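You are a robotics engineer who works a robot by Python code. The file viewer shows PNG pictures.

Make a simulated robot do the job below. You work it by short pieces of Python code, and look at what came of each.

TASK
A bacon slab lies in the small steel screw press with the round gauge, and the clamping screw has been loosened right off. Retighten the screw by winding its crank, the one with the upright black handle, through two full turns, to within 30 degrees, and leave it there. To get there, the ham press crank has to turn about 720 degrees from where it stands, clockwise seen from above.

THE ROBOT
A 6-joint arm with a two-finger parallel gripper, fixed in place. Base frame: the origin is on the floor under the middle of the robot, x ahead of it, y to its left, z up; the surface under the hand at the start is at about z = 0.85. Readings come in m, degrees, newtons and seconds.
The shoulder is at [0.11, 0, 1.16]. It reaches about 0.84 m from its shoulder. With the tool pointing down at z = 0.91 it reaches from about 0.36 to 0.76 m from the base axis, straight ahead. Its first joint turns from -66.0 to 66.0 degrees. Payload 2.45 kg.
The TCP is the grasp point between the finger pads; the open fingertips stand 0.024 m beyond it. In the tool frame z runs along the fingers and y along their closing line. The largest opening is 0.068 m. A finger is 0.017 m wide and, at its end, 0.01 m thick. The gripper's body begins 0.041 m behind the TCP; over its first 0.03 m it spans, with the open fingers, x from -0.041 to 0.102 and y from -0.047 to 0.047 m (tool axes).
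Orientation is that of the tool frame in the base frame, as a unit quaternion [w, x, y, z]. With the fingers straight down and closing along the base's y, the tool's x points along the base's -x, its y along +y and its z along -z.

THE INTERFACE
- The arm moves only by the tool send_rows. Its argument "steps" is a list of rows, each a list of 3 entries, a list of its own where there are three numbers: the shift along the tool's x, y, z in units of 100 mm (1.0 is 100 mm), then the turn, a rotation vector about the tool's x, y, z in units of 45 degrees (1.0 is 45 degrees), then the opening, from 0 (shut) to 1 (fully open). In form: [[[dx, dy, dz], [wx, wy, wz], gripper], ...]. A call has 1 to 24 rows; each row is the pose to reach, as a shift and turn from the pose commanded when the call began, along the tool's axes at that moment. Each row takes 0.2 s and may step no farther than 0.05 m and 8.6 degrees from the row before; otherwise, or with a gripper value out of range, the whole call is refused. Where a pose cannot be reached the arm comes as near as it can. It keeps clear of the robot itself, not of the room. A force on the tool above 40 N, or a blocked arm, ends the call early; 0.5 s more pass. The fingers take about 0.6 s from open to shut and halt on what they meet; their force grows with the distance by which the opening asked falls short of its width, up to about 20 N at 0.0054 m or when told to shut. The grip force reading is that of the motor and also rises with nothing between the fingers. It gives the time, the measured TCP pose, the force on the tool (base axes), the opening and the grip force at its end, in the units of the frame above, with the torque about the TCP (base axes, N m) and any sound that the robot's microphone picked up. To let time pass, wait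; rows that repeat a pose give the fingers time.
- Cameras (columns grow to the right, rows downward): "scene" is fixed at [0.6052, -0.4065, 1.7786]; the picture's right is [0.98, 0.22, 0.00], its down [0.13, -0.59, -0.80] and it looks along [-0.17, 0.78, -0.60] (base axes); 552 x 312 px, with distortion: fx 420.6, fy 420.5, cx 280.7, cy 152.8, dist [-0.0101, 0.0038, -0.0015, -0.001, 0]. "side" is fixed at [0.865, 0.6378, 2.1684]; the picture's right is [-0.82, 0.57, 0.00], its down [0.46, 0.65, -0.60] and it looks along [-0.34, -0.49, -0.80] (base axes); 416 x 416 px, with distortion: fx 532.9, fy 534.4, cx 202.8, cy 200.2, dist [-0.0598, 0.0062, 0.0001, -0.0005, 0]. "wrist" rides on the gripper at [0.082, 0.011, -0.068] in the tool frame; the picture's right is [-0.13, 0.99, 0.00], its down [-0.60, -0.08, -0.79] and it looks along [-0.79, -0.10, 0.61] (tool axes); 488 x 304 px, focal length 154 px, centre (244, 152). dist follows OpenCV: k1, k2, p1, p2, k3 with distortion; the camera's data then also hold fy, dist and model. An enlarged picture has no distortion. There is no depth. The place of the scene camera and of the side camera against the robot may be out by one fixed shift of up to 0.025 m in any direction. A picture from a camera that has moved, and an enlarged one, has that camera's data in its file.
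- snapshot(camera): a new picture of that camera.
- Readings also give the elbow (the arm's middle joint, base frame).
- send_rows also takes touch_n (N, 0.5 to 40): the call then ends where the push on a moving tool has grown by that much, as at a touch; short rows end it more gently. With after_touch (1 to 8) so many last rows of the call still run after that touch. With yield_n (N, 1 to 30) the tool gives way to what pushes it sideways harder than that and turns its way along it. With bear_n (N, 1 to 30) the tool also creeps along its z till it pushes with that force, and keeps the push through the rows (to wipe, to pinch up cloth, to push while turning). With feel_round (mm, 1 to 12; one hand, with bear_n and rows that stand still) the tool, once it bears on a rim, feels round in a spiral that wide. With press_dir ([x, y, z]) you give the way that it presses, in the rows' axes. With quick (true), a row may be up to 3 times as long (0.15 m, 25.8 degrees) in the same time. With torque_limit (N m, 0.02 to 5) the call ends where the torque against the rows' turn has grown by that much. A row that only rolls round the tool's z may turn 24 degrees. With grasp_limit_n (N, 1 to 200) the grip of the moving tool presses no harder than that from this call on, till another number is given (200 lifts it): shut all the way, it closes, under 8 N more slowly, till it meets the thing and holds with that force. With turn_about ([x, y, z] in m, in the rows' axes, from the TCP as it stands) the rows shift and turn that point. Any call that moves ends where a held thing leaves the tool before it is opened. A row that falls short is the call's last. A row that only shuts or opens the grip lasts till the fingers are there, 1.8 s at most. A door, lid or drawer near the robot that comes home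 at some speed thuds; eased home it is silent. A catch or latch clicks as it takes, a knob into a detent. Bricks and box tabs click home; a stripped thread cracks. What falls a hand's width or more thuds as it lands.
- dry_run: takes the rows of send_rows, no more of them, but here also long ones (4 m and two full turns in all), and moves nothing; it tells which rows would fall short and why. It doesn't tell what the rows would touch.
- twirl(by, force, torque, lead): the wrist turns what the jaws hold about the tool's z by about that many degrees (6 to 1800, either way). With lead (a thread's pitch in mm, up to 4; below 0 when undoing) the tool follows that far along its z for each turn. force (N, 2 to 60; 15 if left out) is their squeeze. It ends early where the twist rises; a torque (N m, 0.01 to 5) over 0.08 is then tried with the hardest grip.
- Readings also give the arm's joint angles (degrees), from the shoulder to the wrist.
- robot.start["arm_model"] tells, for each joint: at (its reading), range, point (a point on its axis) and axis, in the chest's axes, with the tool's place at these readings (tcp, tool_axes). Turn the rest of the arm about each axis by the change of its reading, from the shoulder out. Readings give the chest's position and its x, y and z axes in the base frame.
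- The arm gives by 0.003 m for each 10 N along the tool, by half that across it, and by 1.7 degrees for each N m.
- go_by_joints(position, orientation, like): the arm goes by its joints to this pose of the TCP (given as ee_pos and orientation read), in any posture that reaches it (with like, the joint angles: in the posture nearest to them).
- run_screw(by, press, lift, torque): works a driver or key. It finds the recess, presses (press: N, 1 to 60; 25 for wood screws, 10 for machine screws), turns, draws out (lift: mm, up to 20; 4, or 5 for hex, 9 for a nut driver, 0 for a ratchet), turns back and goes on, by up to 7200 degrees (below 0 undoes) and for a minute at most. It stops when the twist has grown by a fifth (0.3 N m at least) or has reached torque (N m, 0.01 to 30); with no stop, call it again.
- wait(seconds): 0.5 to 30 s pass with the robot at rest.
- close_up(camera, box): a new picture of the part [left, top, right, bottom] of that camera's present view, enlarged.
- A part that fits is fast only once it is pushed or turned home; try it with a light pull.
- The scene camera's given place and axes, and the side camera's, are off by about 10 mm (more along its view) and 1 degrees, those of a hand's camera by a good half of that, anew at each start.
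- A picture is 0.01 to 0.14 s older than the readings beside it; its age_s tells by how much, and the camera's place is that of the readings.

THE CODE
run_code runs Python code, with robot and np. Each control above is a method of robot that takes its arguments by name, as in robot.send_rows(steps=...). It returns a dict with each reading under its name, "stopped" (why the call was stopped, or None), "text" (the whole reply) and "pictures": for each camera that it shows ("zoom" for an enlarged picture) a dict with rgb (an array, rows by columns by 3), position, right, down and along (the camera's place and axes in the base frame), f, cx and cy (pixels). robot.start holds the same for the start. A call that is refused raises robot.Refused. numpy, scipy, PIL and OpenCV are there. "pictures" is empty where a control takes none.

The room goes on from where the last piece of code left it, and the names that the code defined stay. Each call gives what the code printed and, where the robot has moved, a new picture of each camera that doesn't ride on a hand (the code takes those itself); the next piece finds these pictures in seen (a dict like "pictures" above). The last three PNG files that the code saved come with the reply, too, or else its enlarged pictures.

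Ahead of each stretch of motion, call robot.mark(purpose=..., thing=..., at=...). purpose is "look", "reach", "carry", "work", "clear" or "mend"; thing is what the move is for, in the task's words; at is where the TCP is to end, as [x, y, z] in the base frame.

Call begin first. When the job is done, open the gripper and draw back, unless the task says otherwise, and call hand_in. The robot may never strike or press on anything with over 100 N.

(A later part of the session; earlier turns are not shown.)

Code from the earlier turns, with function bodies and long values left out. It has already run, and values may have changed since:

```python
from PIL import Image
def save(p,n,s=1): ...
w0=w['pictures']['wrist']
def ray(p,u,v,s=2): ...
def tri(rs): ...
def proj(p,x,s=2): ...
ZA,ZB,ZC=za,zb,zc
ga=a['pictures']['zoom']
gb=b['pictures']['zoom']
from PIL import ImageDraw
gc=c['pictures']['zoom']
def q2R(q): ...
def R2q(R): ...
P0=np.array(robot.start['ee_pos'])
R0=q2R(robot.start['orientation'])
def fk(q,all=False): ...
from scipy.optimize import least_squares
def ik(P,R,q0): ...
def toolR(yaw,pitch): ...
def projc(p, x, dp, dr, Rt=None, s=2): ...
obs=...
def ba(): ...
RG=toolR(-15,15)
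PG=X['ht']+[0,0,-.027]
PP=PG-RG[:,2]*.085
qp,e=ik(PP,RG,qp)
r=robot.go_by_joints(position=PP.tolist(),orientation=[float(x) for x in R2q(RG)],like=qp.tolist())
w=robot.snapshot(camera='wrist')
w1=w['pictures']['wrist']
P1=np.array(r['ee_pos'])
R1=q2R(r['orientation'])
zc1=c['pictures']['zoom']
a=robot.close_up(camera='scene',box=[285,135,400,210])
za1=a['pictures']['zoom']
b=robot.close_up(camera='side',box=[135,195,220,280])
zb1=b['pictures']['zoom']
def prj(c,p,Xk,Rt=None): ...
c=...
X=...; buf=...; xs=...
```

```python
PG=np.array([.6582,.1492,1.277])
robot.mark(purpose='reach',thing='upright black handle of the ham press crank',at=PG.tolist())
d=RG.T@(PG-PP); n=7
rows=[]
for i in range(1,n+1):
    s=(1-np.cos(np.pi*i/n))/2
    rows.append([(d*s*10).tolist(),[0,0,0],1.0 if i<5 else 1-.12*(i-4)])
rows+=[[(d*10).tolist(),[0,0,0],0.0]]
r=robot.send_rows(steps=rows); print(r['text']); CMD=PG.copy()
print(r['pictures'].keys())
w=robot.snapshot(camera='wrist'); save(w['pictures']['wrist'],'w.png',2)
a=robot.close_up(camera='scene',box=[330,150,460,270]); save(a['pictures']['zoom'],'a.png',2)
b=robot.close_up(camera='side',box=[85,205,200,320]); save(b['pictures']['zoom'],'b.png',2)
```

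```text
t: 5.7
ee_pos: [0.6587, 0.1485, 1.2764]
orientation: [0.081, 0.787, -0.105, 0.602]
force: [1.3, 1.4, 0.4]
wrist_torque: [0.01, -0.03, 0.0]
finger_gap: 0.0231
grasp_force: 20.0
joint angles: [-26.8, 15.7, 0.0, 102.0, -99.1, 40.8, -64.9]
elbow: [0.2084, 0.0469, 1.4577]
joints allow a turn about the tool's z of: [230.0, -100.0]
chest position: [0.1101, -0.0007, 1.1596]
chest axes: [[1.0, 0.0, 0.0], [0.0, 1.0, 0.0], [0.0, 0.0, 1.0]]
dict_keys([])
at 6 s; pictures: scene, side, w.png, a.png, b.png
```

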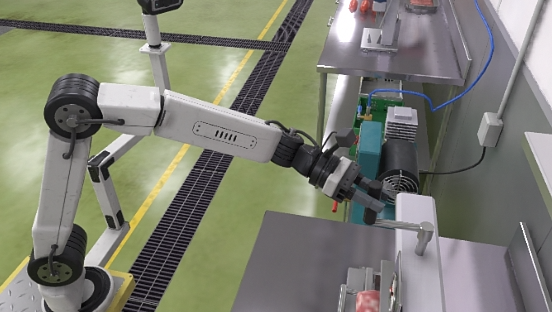

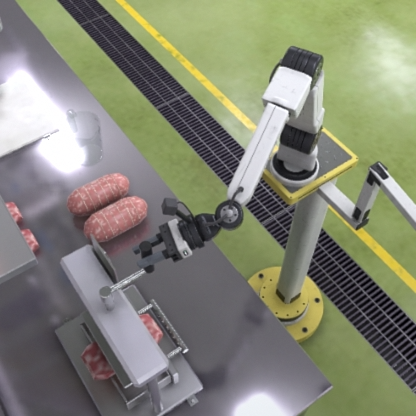

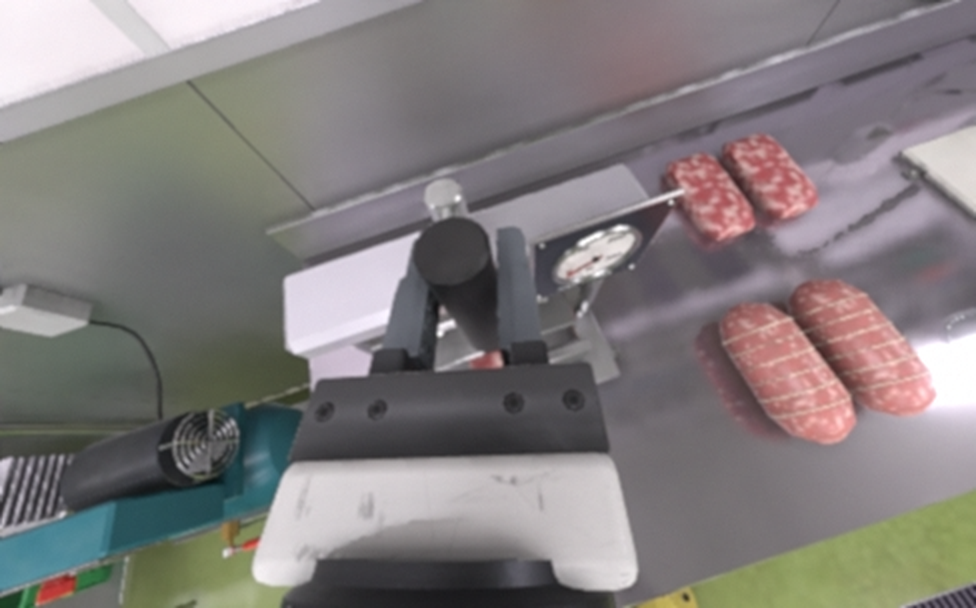

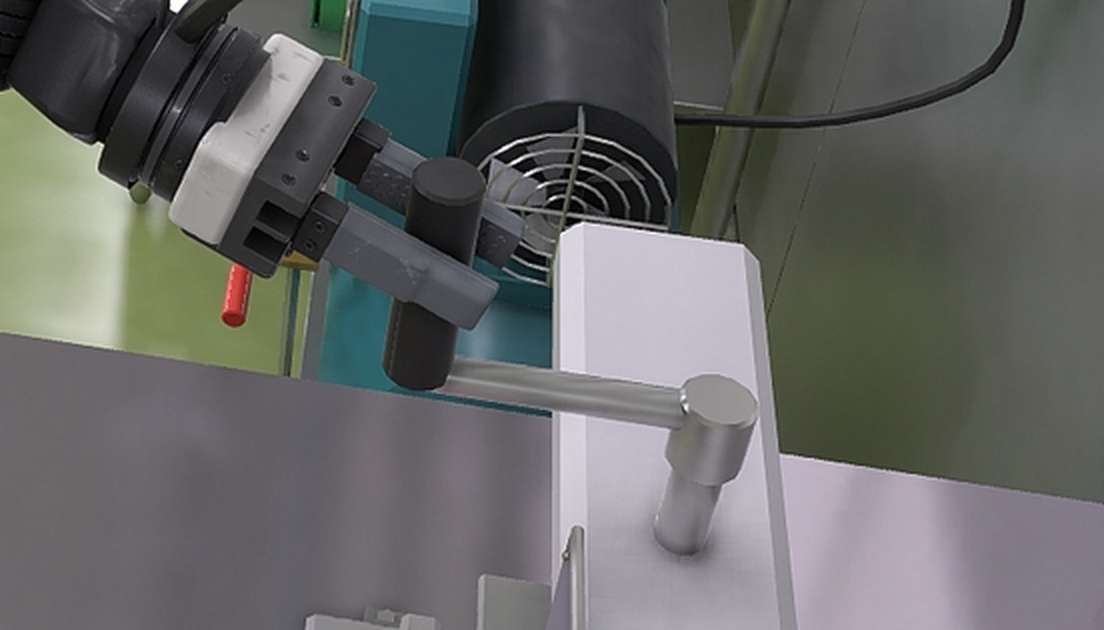

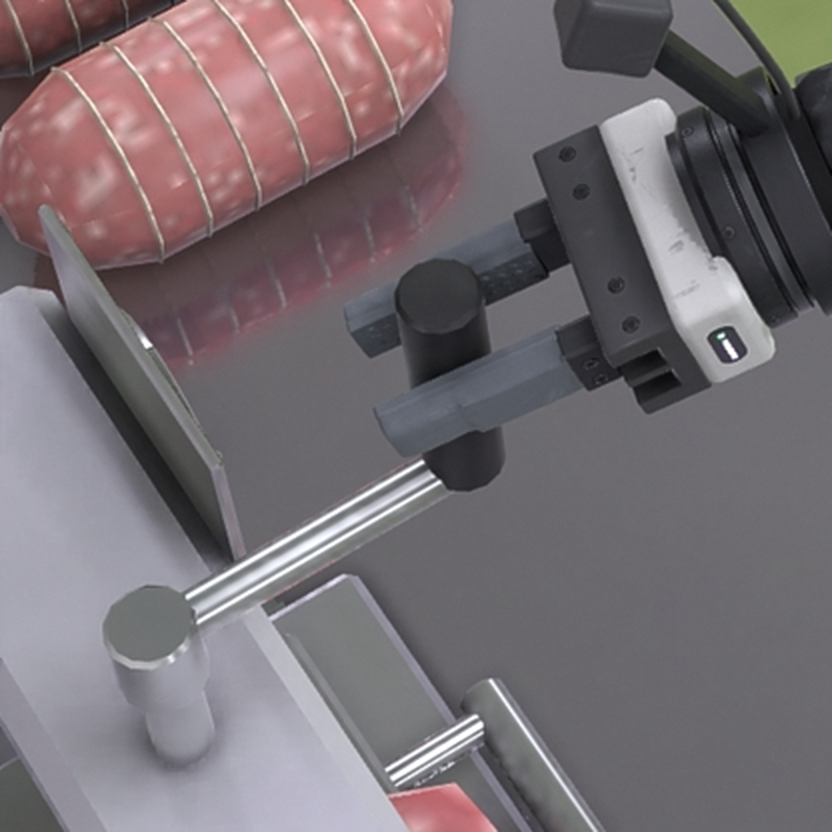

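```python
C=PG+np.array([.1,0,0]); RAD=.1; TH=0.0
def circ(t): a=np.radians(180-t); return C+RAD*np.array([np.cos(a),np.sin(a),0])
def rows_for(ts): return [[(RG.T@(circ(t)-CMD)*10).tolist(),[0,0,0],0.0] for t in ts]
print(robot.dry_run(steps=rows_for(np.arange(15,361,15)))['text'])
def wind(ts):
    global CMD,TH
    r=robot.send_rows(steps=rows_for(ts)); print(r['text'])
    if r['stopped'] is None: CMD=circ(ts[-1]); TH=ts[-1]
    p=np.array(r['ee_pos']); u=(p-C)*[1,1,0]; rr=np.linalg.norm(u); u/=rr; tg=np.array([u[1],-u[0],0]); F=np.array(r['force'])
    print('cmd',CMD.round(4),'r',rr.round(4),'ang',(180-np.degrees(np.arctan2(u[1],u[0]))).round(1),'Frad',(F@u).round(1),'Ftan',(F@tg).round(1))
    return r
def look():
    global LA,LB,LW
    w=robot.snapshot(camera='wrist'); LW=w['pictures']['wrist']; save(LW,'w.png',2)
    a=robot.close_up(camera='scene',box=[320,130,530,300]); LA=a['pictures']['zoom']; save(LA,'a.png',2)
    b=robot.close_up(camera='side',box=[30,190,200,360]); LB=b['pictures']['zoom']; save(LB,'b.png',2)
robot.mark(purpose='work',thing='ham press crank',at=PG.tolist())
r=wind([3,9,17,26,36,46,56,66,75,83,88,90]); look()
```

```text
every row is in reach
t: 8.4
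ee_pos: [0.7559, 0.2496, 1.2759]
orientation: [0.083, 0.787, -0.108, 0.602]
force: [-6.7, 0.4, 0.2]
wrist_torque: [0.06, 0.1, -0.34]
finger_gap: 0.0228
grasp_force: 20.2
joint angles: [-31.5, 40.1, 0.0, 64.8, -83.2, 45.5, -83.9]
elbow: [0.3006, 0.1181, 1.3842]
joints allow a turn about the tool's z of: [250.0, -80.0]
chest position: [0.1099, -0.0007, 1.1596]
chest axes: [[1.0, 0.0, 0.0002], [0.0, 1.0, 0.0], [-0.0002, 0.0, 1.0]]
cmd [0.7582 0.2492 1.277 ] r 0.1004 ang 88.7 Frad 0.6 Ftan -6.7
at 8 s; pictures: scene, side, w.png, a.png, b.png
```

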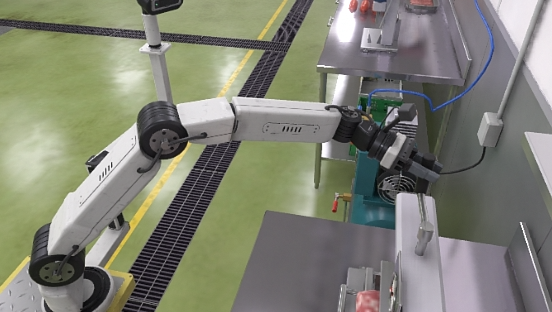

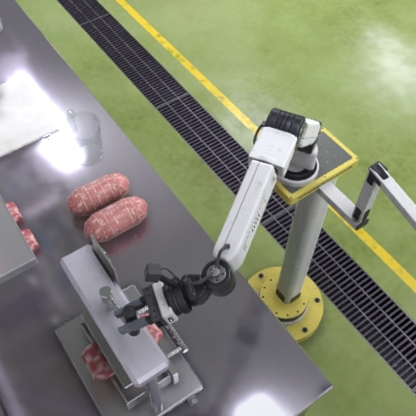

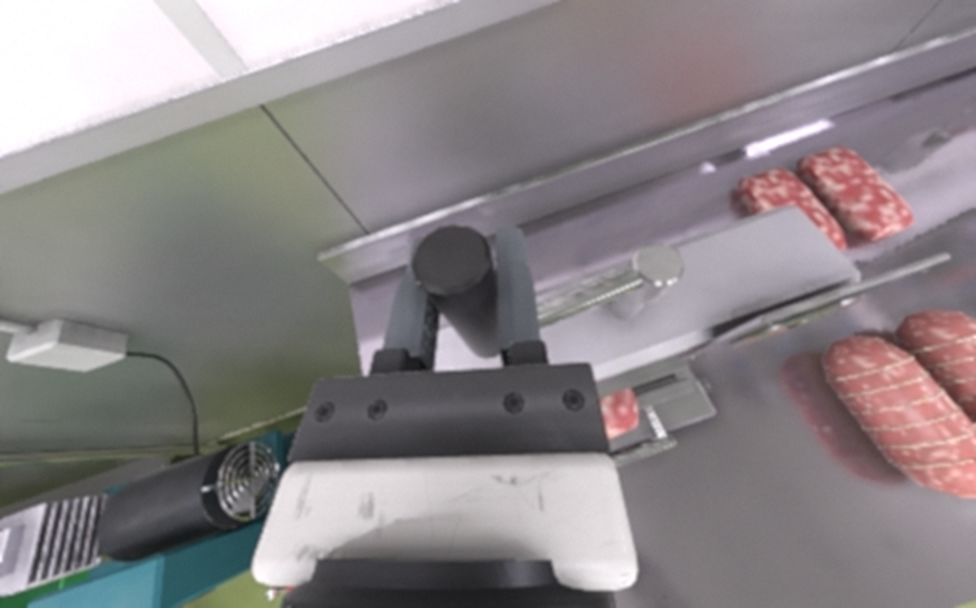

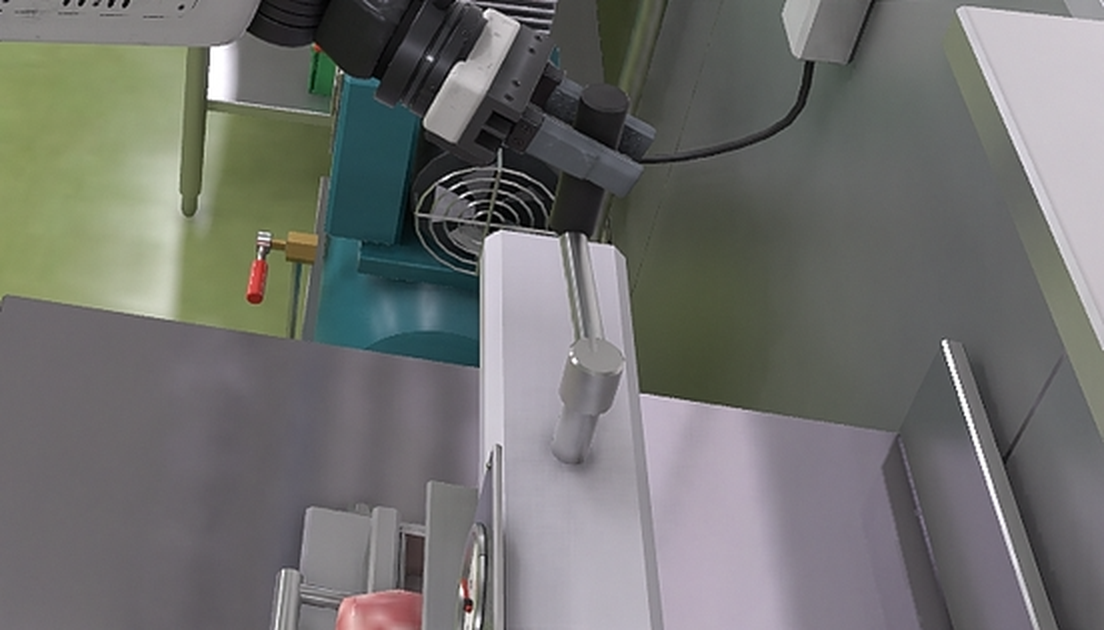

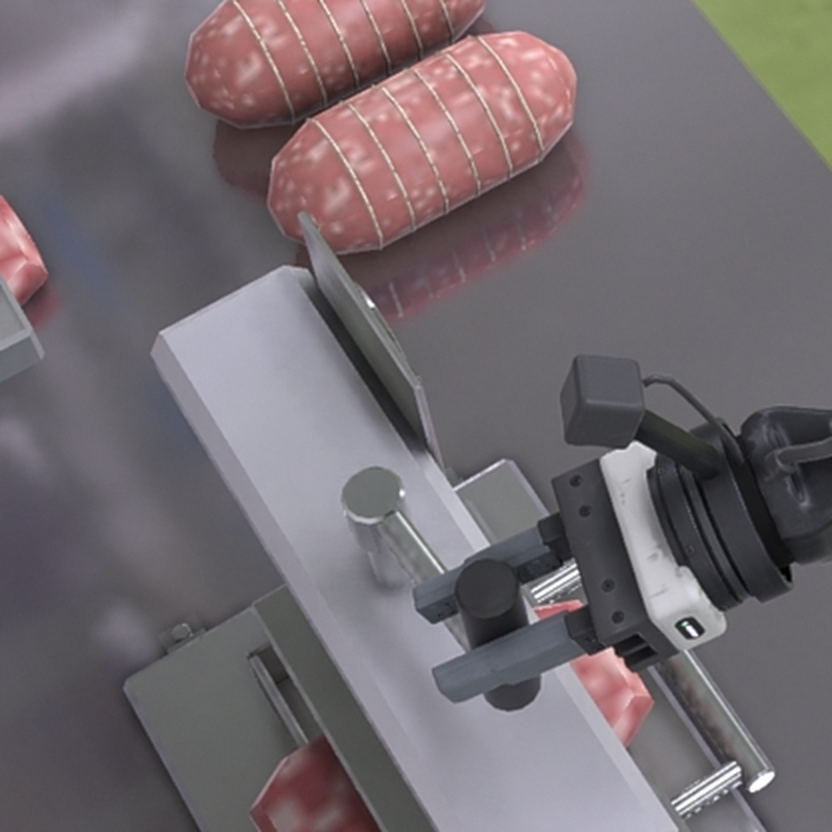

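```python
Wg=w['pictures']['wrist']
c=robot.close_up(camera='wrist',box=[185,105,285,185]); zc2=c['pictures']['zoom']
a=robot.close_up(camera='scene',box=[405,148,460,200]); za2=a['pictures']['zoom']
b=robot.close_up(camera='side',box=[90,275,160,345]); zb2=b['pictures']['zoom']
def saveg(p,n,g=.55):
    im=Image.fromarray(((p['rgb']/255.)**g*255).astype('uint8')); im.resize((im.width*2,im.height*2),Image.LANCZOS).save(n)
P2=np.array(r['ee_pos']); R2=q2R(r['orientation'])
for cc,p,n,Rt in (('s',za2,'a.png',None),('d',zb2,'b.png',None),('w',zc2,'c.png',R2)):
    saveg(p,n); im=Image.open(n); d=ImageDraw.Draw(im)
    pts=[X['hub'],np.r_[P2[:2],X['ht'][2]]]
    for x in pts:
        u=prj(cc,p,x,Rt); d.ellipse([u[0]-2,u[1]-2,u[0]+2,u[1]+2],fill='red'); print(cc,u.round(0))
    im.save(n)
```

```text
s [488. 945.]
s [545. 101.]
d [185. 198.]
d [441. 448.]
w [1216.  217.]
w [389. 151.]
at 8 s; pictures: a.png, b.png, c.png
```

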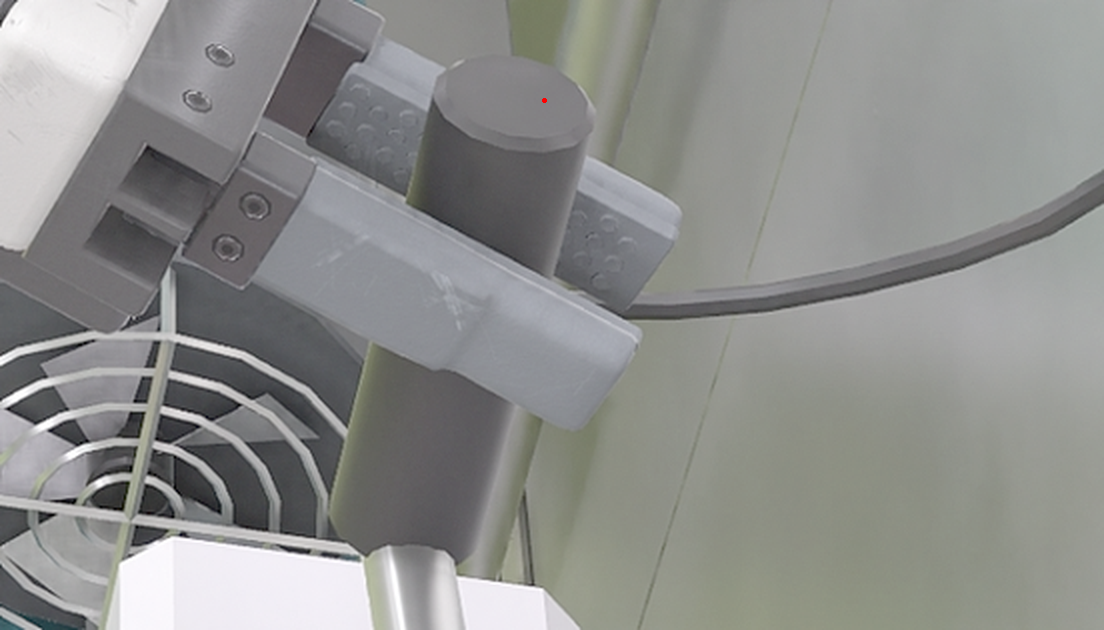

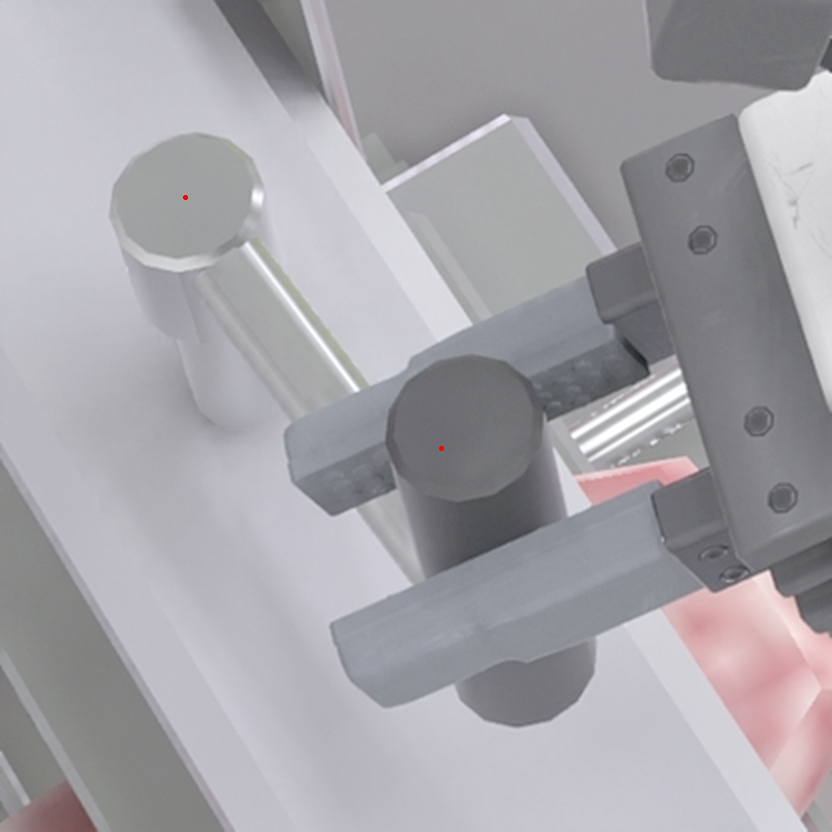

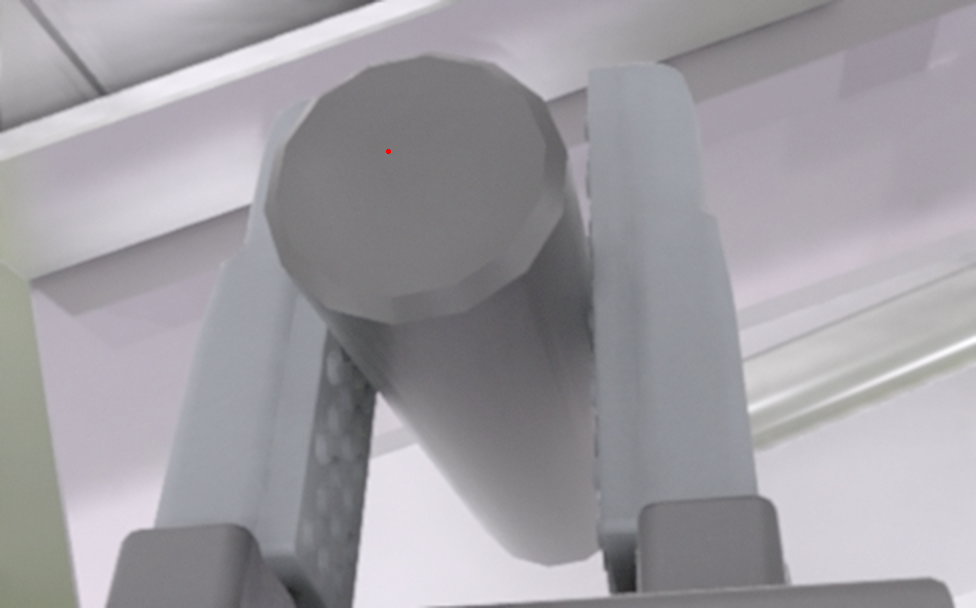

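```python
def backp(c,p,uv,z,Rt=None):
    s=least_squares(lambda x:prj(c,p,np.r_[x,z],Rt)-np.array(uv),[.75,.15] if c!='w' else np.array(p['position'])[:2]+[.08,0],x_scale=.01); return s.x
def poly(p,Rt,uvs):
    pts=np.array([backp('w',p,u,1.302,Rt) for u in uvs])
    s=least_squares(lambda x:np.linalg.norm(pts-x[:2],axis=1)-x[2],np.r_[pts.mean(0)+[.005,0],.012],x_scale=.01)
    an=np.degrees(np.arctan2(*(pts-s.x[:2]).T[::-1]))%360
    print(s.x.round(4),an.round(0),(an%(360/14)).round(0))
poly(zc1,R1,[(149,141),(167,170),(207,183),(255,178),(297,159),(321,127),(319,91),(300,65),(262,53),(219,56),(182,74),(156,106)])
poly(zc2,R2,[(265,205),(282,266),(330,310),(396,325),(465,315),(526,275),(562,215),(567,155),(545,102),(497,64),(434,53),(370,67)])
print(backp('s',za2,(514,99),X['ht'][2]),backp('d',zb2,(465,425),X['ht'][2]),P2)
```

```text
[0.6587 0.1495 0.012 ] [ 87. 118. 147. 177. 205. 234. 268. 298. 328. 355.  22.  54.] [10. 15. 19. 23. 25.  3. 11. 15. 19. 21. 22.  2.]
[0.7537 0.2485 0.0118] [ 78. 105. 132. 158. 183. 208. 235. 260. 286. 312. 338.   3.] [1. 3. 4. 4. 3. 2. 3. 3. 3. 3. 3. 3.]
[0.75137072 0.24912228] [0.75115241 0.24834622] [0.7559 0.2496 1.2759]
at 8 s; pictures: none, as the robot has not moved
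```

```python
import cv2
def rect(c,p,ctr,z,Rt=None,h=.016,N=480):
    src=np.float32([prj(c,p,[ctr[0]+sx*h,ctr[1]+sy*h,z],Rt) for sx,sy in((-1,1),(1,1),(1,-1),(-1,-1))]); src=(src+.5)/2-.5
    H=cv2.getPerspectiveTransform(np.float32(src),np.float32([[0,0],[N,0],[N,N],[0,N]]))
    im=cv2.warpPerspective(p['rgb'],H,(N,N),flags=cv2.INTER_CUBIC).astype(float)
    m=np.median(im[200:280,200:280]); return np.clip((im-m)*4+110,0,255).astype('uint8')
im=np.vstack([np.hstack([rect('w',zc1,[.658,.1493],1.302,R1),rect('w',zc2,[.7537,.2485],1.302,R2)]),np.hstack([rect('d',ZB,[.6576,.1492],1.302),rect('d',zb2,[.7512,.2483],1.302)])])
Image.fromarray(im).save('c.png')
```

```text
at 8 s; pictures: c.png
```

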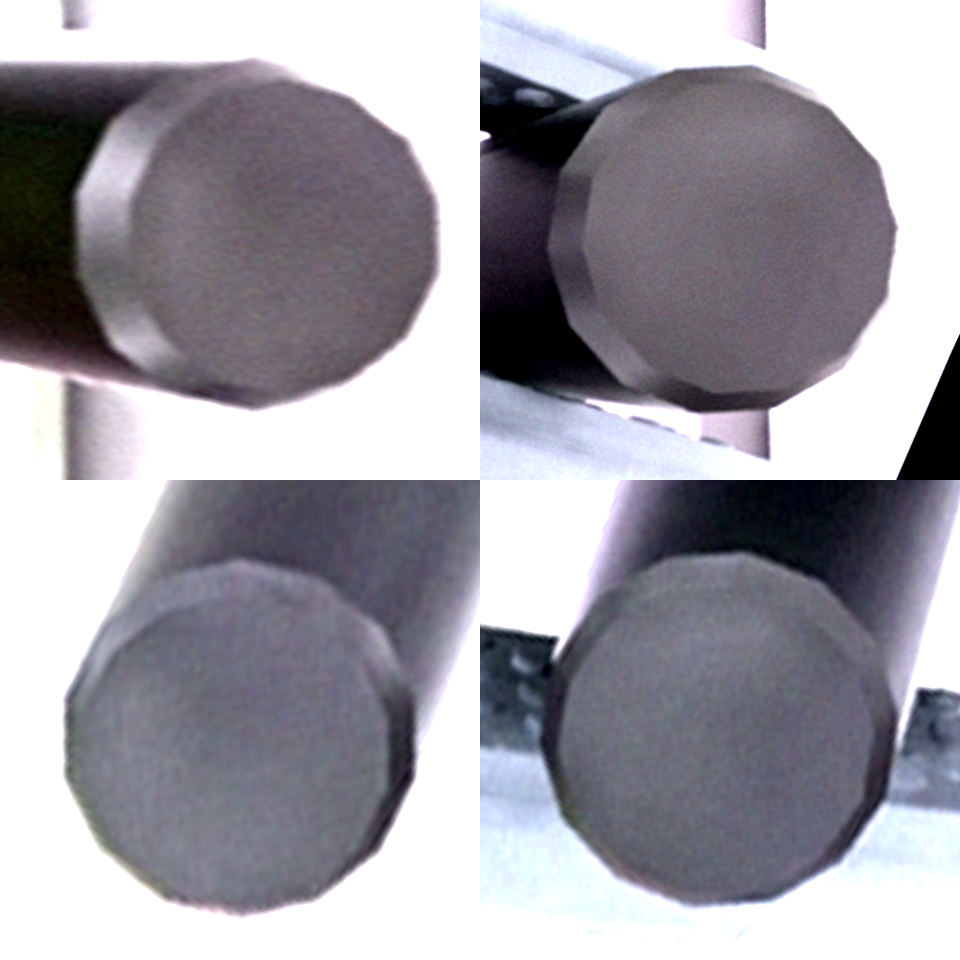

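```python
def tri2(ob,x0):
    s=least_squares(lambda x:np.concatenate([prj(c,p,x,Rt)-np.array(uv) for c,p,uv,Rt in ob]),x0,x_scale=.01); return s.x.round(4),s.fun.round(1)
print('shelf corner',tri2([('s',LA,(958,9),None),('d',LB,(33,330),None)],[.9,0,1.4]))
print('shelf corner low',tri2([('s',LA,(945,38),None),('d',LB,(43,355),None)],[.9,0,1.4]))
zh=np.array([np.cos(np.radians(-15)),np.sin(np.radians(-15)),0]); nh=np.array([-zh[1],zh[0],0])
C=np.array([.758,.1503,1.277])
def sfun(t,A=.0075,B=.007): return B+A*np.tanh(1.6*np.sin(np.radians(t-105)))/np.tanh(1.6)
def sim(tau,sf,N=20,mu=.9,ka=3300,kc=5500):
    th=86.5; s=.004; out=[]
    for t in np.arange(88,720,.1):
        cmd=circ(t)+sf(t)*zh
        for it in range(400):
            e=cmd-circ(th); Fa=ka*(e@zh-s); Fc=kc*(e@nh); a=np.radians(180-th); tg=np.array([np.sin(a),-np.cos(a),0])
            need=tau+max(2*mu*max(N,abs(Fc)/2)-abs(Fa),0)*.012
            if (Fa*zh+Fc*nh)@tg*.1<=need: break
            th+=.05; s+=np.clip(Fa/ka,-.012*np.radians(.05),.012*np.radians(.05))
        out.append((t,th,s*1000,Fa,Fc))
    o=np.array(out); return 's %.1f..%.1f Fa %.1f Fc %.1f lag %.1f'%(o[:,2].min(),o[:,2].max(),abs(o[:,3]).max(),abs(o[:,4]).max(),(o[:,0]-o[:,1]).max())
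for tau in (.33,1,1.6):
    print(tau,'plain',sim(tau,lambda t:0),'| wave',sim(tau,sfun),'| wave9',sim(tau,lambda t:sfun(t,.009,.007)))
```

```text
shelf corner (array([0.8486, 0.1473, 1.4383]), array([ 0.2,  0. ,  0.2, -0. ]))
shelf corner low (array([0.849 , 0.1484, 1.4239]), array([ 0.9,  0.2,  0.9, -0.1]))
0.33 plain s -14.2..14.2 Fa 14.4 Fc 30.6 lag 8.7 | wave s -3.8..17.8 Fa 6.8 Fc 16.4 lag 3.5 | wave9 s -3.8..17.8 Fa 6.8 Fc 13.7 lag 3.0
1 plain s -17.4..17.4 Fa 21.7 Fc 46.0 lag 11.0 | wave s -6.4..20.4 Fa 12.8 Fc 27.4 lag 5.4 | wave9 s -6.1..20.1 Fa 12.8 Fc 23.9 lag 4.8
1.6 plain s -19.5..18.3 Fa 27.3 Fc 59.4 lag 12.7 | wave s -8.1..22.1 Fa 18.2 Fc 36.4 lag 6.9 | wave9 s -7.7..21.7 Fa 18.2 Fc 32.6 lag 6.2
at 8 s; pictures: none, as the robot has not moved
```

```python
a=robot.close_up(camera='scene',box=[375,90,445,150]); za3=a['pictures']['zoom']
b=robot.close_up(camera='side',box=[130,250,190,310]); zb3=b['pictures']['zoom']
saveg(za3,'a.png'); saveg(zb3,'b.png')
for uv in ((100,465),(177,430),(172,462)):
    o,d=ray(w0,*uv); print([(o+d*(x-o[0])/d[0]).round(3) for x in (.9,1.0,1.1)])
```

```text
[array([ 0.9  , -0.732,  1.408]), array([ 1.   , -0.88 ,  1.387]), array([ 1.1  , -1.028,  1.366])]
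[array([ 0.9  , -0.607,  1.348]), array([ 1.   , -0.733,  1.316]), array([ 1.1  , -0.859,  1.284])]
[array([ 0.9  , -0.577,  1.407]), array([ 1.   , -0.697,  1.385]), array([ 1.1  , -0.818,  1.364])]
at 8 s; pictures: a.png, b.png
```

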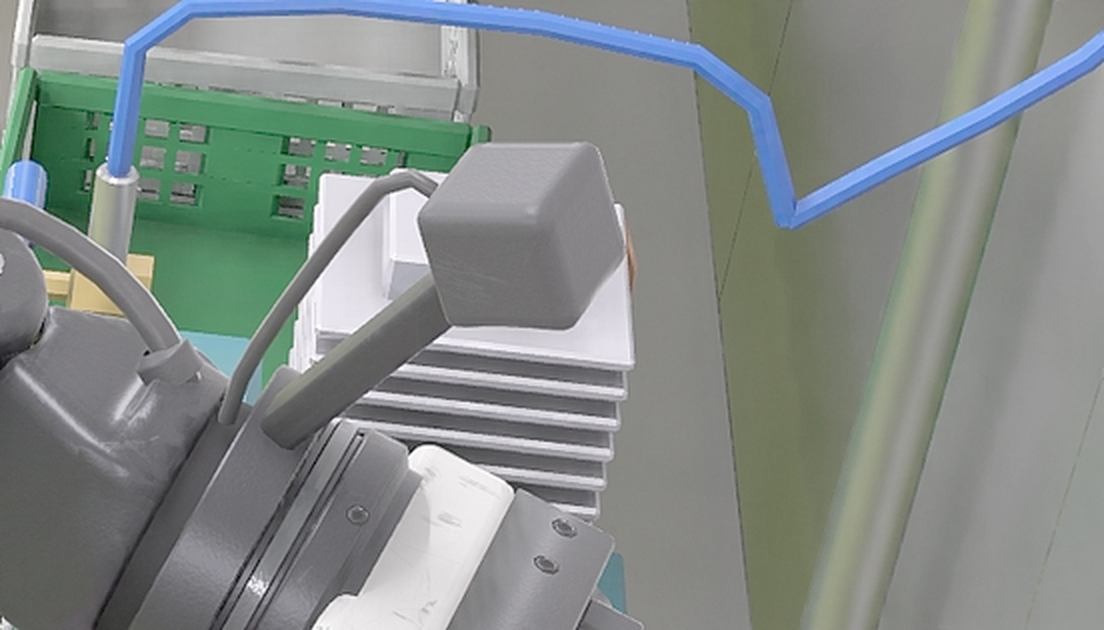

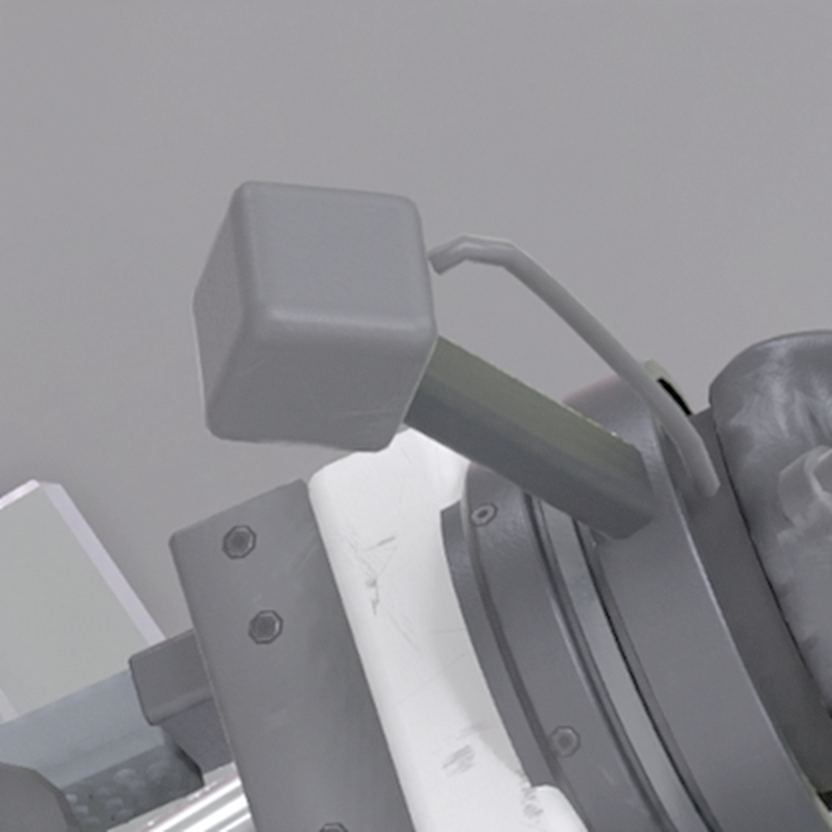

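```python
for ua,ub in (((541,208),(247,186)),((590,146),(266,314)),((626,245),(210,434))):
    x,e=tri2([('s',za3,ua,None),('d',zb3,ub,None)],[.7,.25,1.4]); print(x,e,'at far side x',(x[0]-P2[0]+.873).round(3))
sf=lambda t:sfun(t,.009,.006)
def path(t): return circ(t)+sf(t)*zh
def rows_for(ts): return [[(RG.T@(path(t)-CMD)*10).tolist(),[0,0,0],0.0] for t in ts]
def prof(a,b,n):
    v=np.ones(n); v[:2]=[.4,.8]; v[-2:]=[.8,.4]; return a+(b-a)*np.cumsum(v)/v.sum()
print(path(89),CMD)
print(robot.dry_run(steps=rows_for(prof(89,360,24)))['text'])
q=np.array(r['joint angles'])
for t in range(100,361,20):
    q,e=ik(path(t),RG,q); print(t,q.round(0),round(e,2),round(sf(t)*1000,1))
```

```text
[0.6976 0.2377 1.4031] [-0.9 -0.3 -0.7  0.3] at far side x 0.815
[0.7053 0.2551 1.4054] [-1.3 -0.5 -1.   0.4] at far side x 0.822
[0.7148 0.2558 1.387 ] [ 1.5  0.5  1.1 -0.4] at far side x 0.832
[0.75814078 0.24977941 1.277     ] [0.7582 0.2492 1.277 ]
every row is in reach
100 [-30.  44.   0.  58. -81.  44. -88.] 0.0 4.6
120 [-27.  52.   0.  45. -75.  42. -97.] 0.0 9.8
140 [ -24.   58.    0.   34.  -69.   41. -105.] 0.0 13.1
160 [ -21.   60.    0.   29.  -65.   39. -110.] 0.0 14.4
180 [ -18.   58.    0.   34.  -66.   35. -109.] 0.0 14.9
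200 [ -15.   52.    0.   44.  -71.   31. -103.] 0.0 15.0
220 [-13.  45.   0.  56. -79.  27. -94.] 0.0 14.7
240 [-11.  38.   0.  68. -89.  25. -84.] 0.0 13.9
260 [-10.  31.   0.  79. -99.  25. -74.] 0.0 11.8
280 [ -11.   24.    0.   90. -105.   26.  -66.] 0.0 7.4
300 [ -14.   19.    0.   98. -107.   29.  -62.] 0.0 2.2
320 [ -18.   15.    0.  103. -106.   33.  -61.] 0.0 -1.1
340 [ -23.   14.    0.  105. -103.   37.  -63.] 0.0 -2.4
360 [-27.  15.   0. 103. -99.  41. -65.] 0.0 -2.9
at 8 s; pictures: scene, side
```

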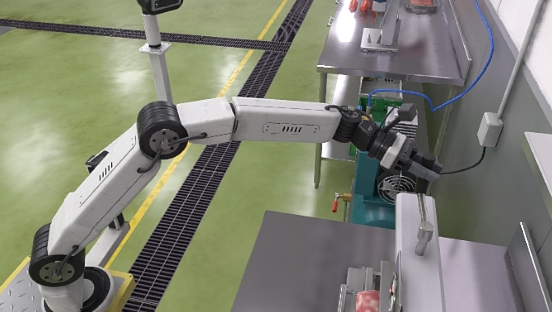

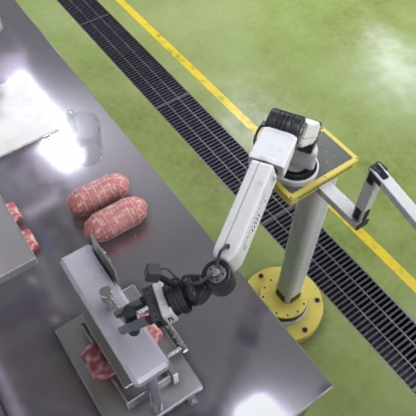

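```python
def wind(ts):
    global CMD,TH
    r=robot.send_rows(steps=rows_for(ts)); print(r['text'])
    if r['stopped'] is None: CMD=path(ts[-1]); TH=ts[-1]
    F=np.array(r['force']); print('cmd',CMD.round(4),'TH',TH,'Falong',(F@zh).round(1),'Facross',(F@nh).round(1))
    return r
robot.mark(purpose='work',thing='ham press crank',at=path(720).round(3).tolist())
r=wind(prof(89,340,24)); look()
```

```text
t: 13.6
ee_pos: [0.6626, 0.1139, 1.2758]
orientation: [0.08, 0.787, -0.105, 0.603]
force: [4.8, -2.0, -0.7]
wrist_torque: [-0.02, -0.04, 0.01]
finger_gap: 0.0238
grasp_force: 20.1
joint angles: [-22.4, 14.1, 0.0, 104.4, -103.0, 37.2, -62.5]
elbow: [0.2067, 0.0409, 1.4597]
joints allow a turn about the tool's z of: [230.0, -110.0]
chest position: [0.1103, -0.0008, 1.1596]
chest axes: [[1.0, 0.0, -0.0002], [0.0, 1.0, 0.0001], [0.0002, -0.0001, 1.0]]
cmd [0.6617 0.1167 1.277 ] TH 340.0 Falong 5.2 Facross -0.7
at 14 s; pictures: scene, side, w.png, a.png, b.png
```

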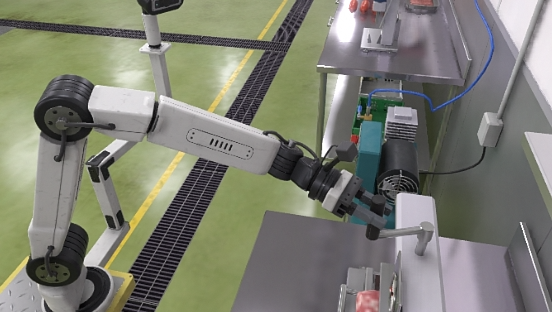

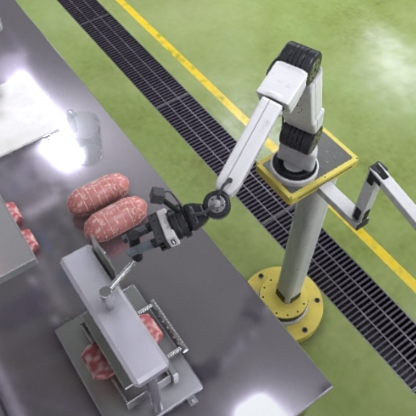

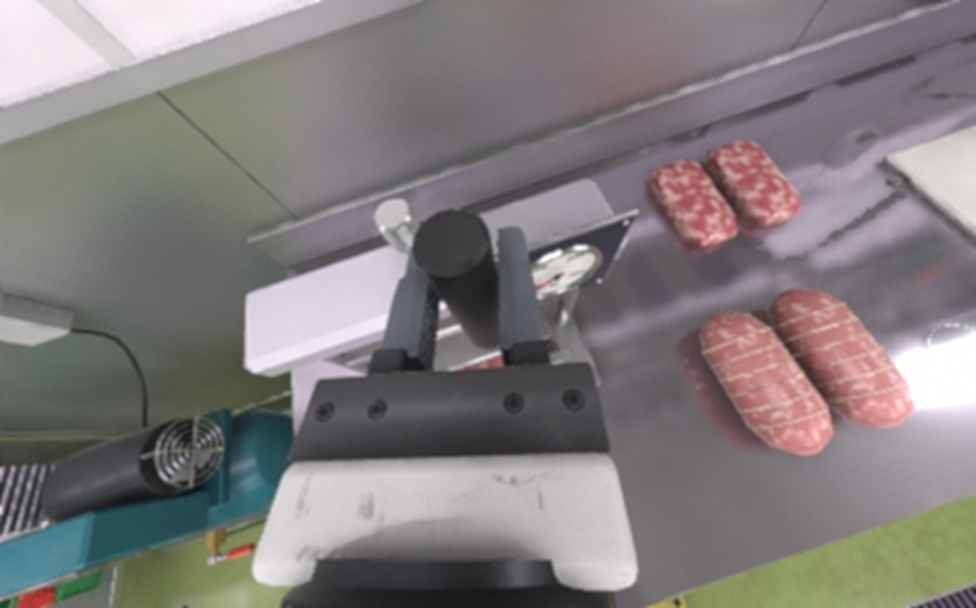

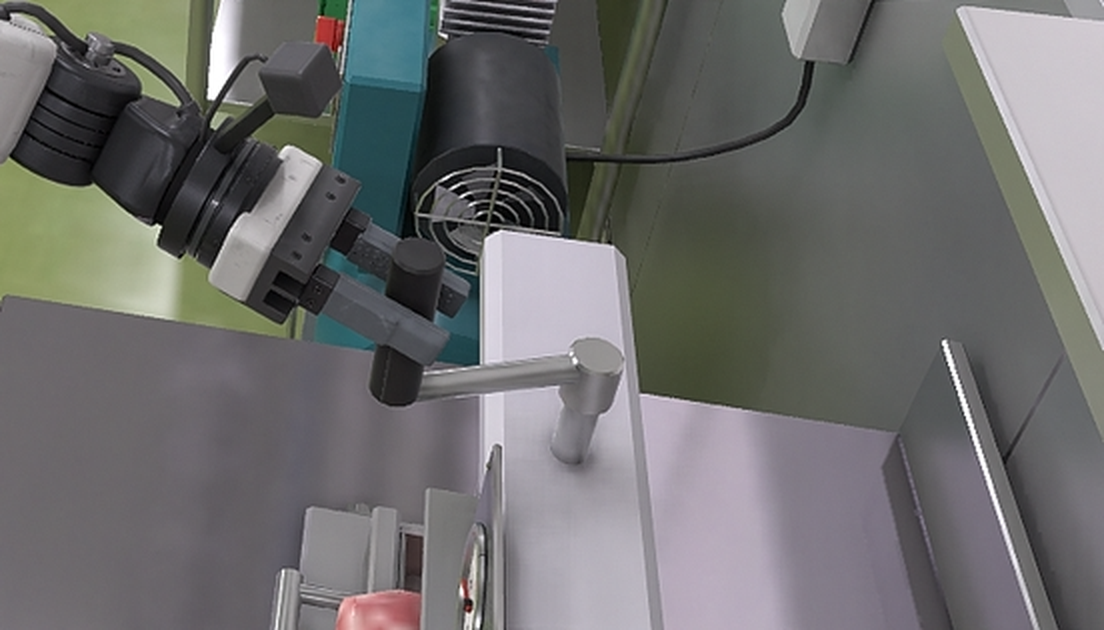

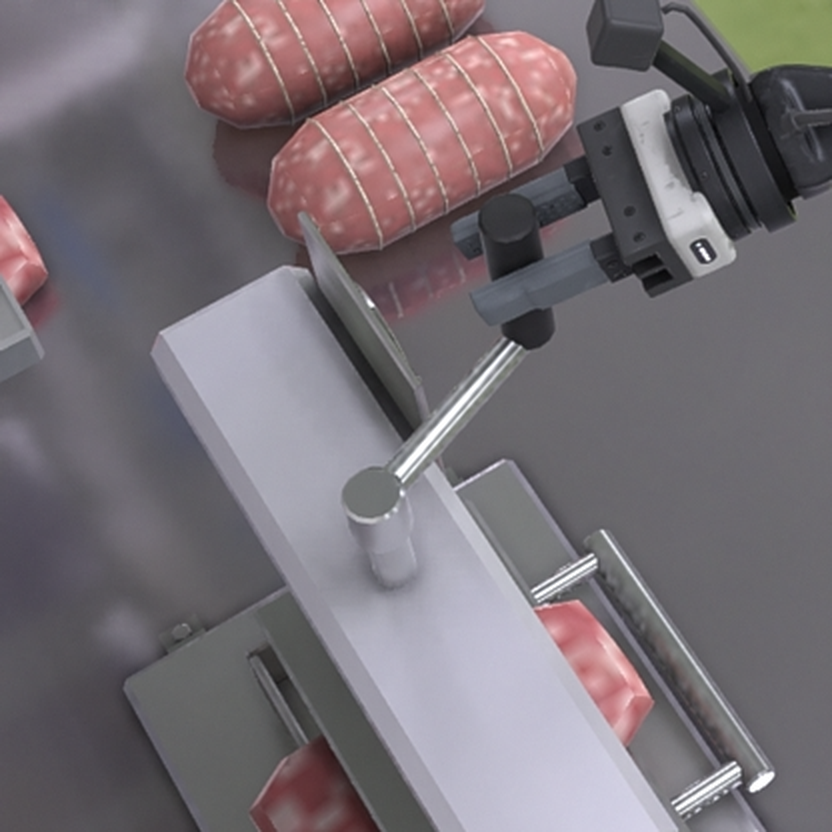

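```python
robot.mark(purpose='work',thing='ham press crank',at=path(722).round(3).tolist())
r=wind(prof(340,570,22))
if r['stopped'] is None and np.linalg.norm(r['force'])<18 and r['finger_gap']>.02:
    r=wind(prof(570,722,16))
look()
```

```text
t: 18.4
ee_pos: [0.8589, 0.0981, 1.2758]
orientation: [0.08, 0.786, -0.104, 0.604]
force: [2.8, 2.9, 0.8]
wrist_torque: [0.04, 0.03, -0.09]
finger_gap: 0.0233
grasp_force: 19.6
joint angles: [-13.8, 49.2, 0.0, 49.4, -74.3, 29.0, -99.6]
elbow: [0.3617, 0.0609, 1.3468]
joints allow a turn about the tool's z of: [270.0, -70.0]
chest position: [0.1102, -0.0006, 1.1596]
chest axes: [[1.0, 0.0, -0.0001], [0.0, 1.0, -0.0001], [0.0001, 0.0001, 1.0]]
cmd [0.859  0.0964 1.277 ] TH 570.0 Falong 2.0 Facross 3.5
t: 22.0
ee_pos: [0.6547, 0.1512, 1.2769]
orientation: [0.085, 0.786, -0.111, 0.602]
force: [-6.2, -7.5, 0.2]
wrist_torque: [0.0, -0.01, -0.4]
finger_gap: 0.0231
grasp_force: 20.3
joint angles: [-27.6, 15.4, 0.0, 102.5, -98.2, 42.4, -65.0]
elbow: [0.2071, 0.0516, 1.4587]
joints allow a turn about the tool's z of: [230.0, -100.0]
chest position: [0.1099, -0.0009, 1.1596]
chest axes: [[1.0, 0.0, 0.0002], [0.0, 1.0, 0.0002], [-0.0002, -0.0002, 1.0]]
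cmd [0.6552 0.1546 1.277 ] TH 722.0 Falong -4.0 Facross -8.8
at 22 s; pictures: scene, side, w.png, a.png, b.png
```

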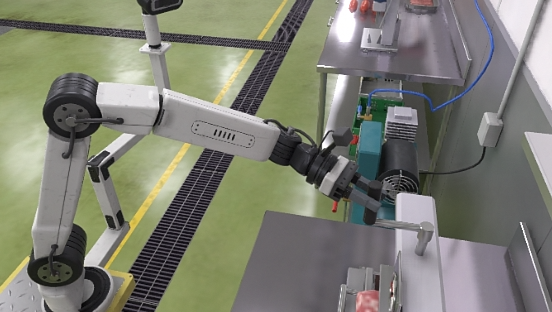

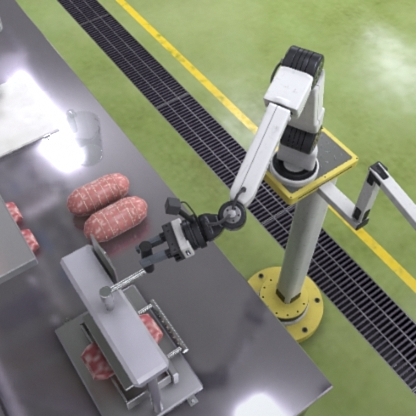

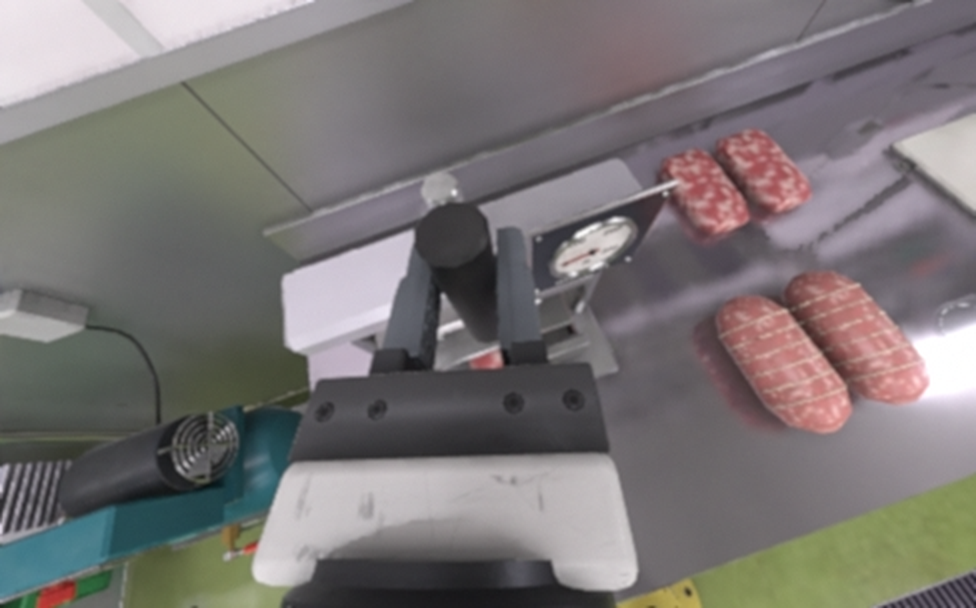

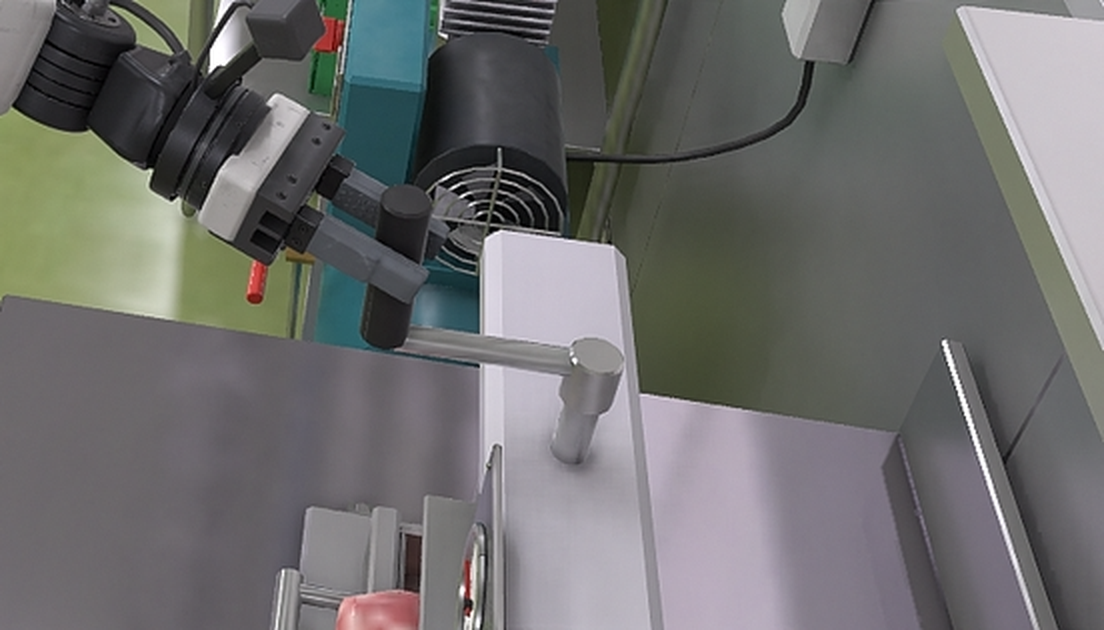

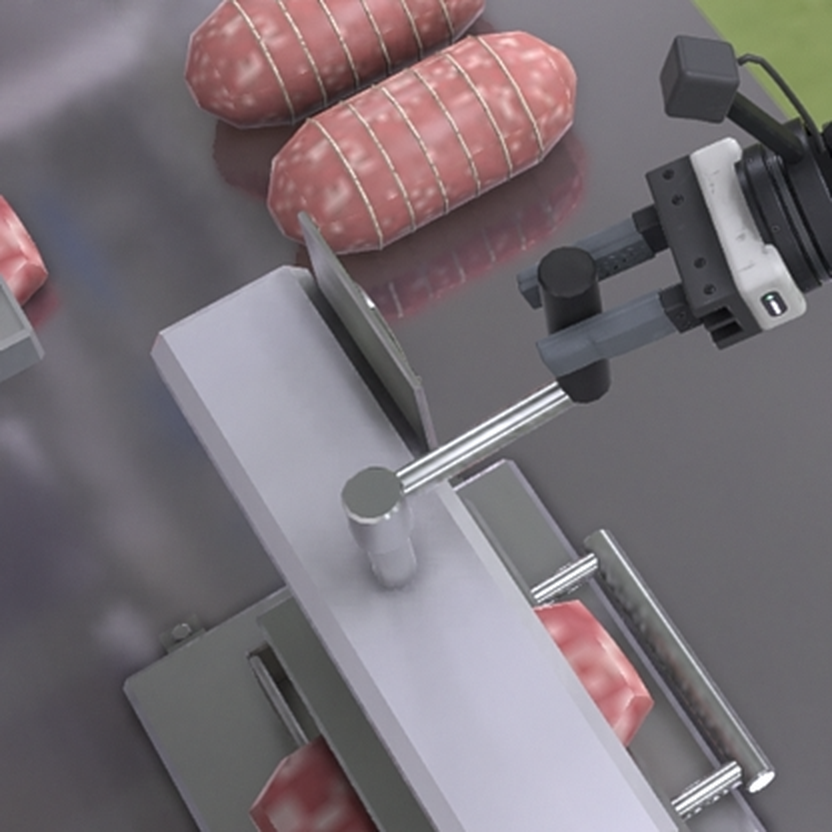

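```python
PE=CMD-RG[:,2]*.11
print(ik(PE,RG,r['joint angles']))
robot.mark(purpose='clear',thing='upright black handle of the ham press crank',at=PE.round(3).tolist())
rows=[[[0,0,0],[0,0,0],1.0]]+[[[0,0,-1.1*(1-np.cos(np.pi*i/7))/2],[0,0,0],1.0] for i in range(1,8)]
r=robot.send_rows(steps=rows); print(r['text'])
a=robot.close_up(camera='scene',box=[350,170,450,270]); fa=a['pictures']['zoom']; save(fa,'a.png',2)
b=robot.close_up(camera='side',box=[85,235,170,320]); fb=b['pictures']['zoom']; save(fb,'b.png',2)
c=robot.close_up(camera='wrist',box=[160,40,340,175]); save(c['pictures']['zoom'],'c.png',2)
tp=ZB['rgb'][20:150,255:350]; m=cv2.matchTemplate(fb['rgb'],tp,cv2.TM_CCOEFF_NORMED); _,mv,_,ml=cv2.minMaxLoc(m)
h=backp('d',fb,(592+2*(ml[0]-255),106+2*(ml[1]-20)),X['ht'][2]); h0=backp('d',ZB,(592,106),X['ht'][2])
an=lambda h:np.degrees(np.arctan2(*(h-X['hub'][:2])[::-1]))%360
print(mv,h,h0,'turned',720+an(h0)-an(h))
```

```text
(array([-39.31852453,   1.56028747,   0.        , 114.36423955, -91.00198724,  51.67776912, -68.58186217]), np.float64(8.345398987329095e-10))
t: 24.8
ee_pos: [0.5513, 0.182, 1.3065]
orientation: [0.08, 0.787, -0.104, 0.603]
force: [-0.8, -0.4, 0.7]
wrist_torque: [0.02, 0.02, 0.0]
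finger_gap: 0.0678
grasp_force: 0.1
joint angles: [-39.3, 1.3, 0.0, 114.5, -90.8, 51.7, -68.8]
elbow: [0.138, 0.0243, 1.4768]
joints allow a turn about the tool's z of: [240.0, -100.0]
chest position: [0.1101, -0.0007, 1.1596]
chest axes: [[1.0, 0.0, 0.0], [0.0, 1.0, 0.0], [0.0, 0.0, 1.0]]
0.9952520132064819 [0.65783408 0.14871308] [0.65783408 0.14871308] turned 720.0
at 25 s; pictures: scene, side, a.png, b.png, c.png
```

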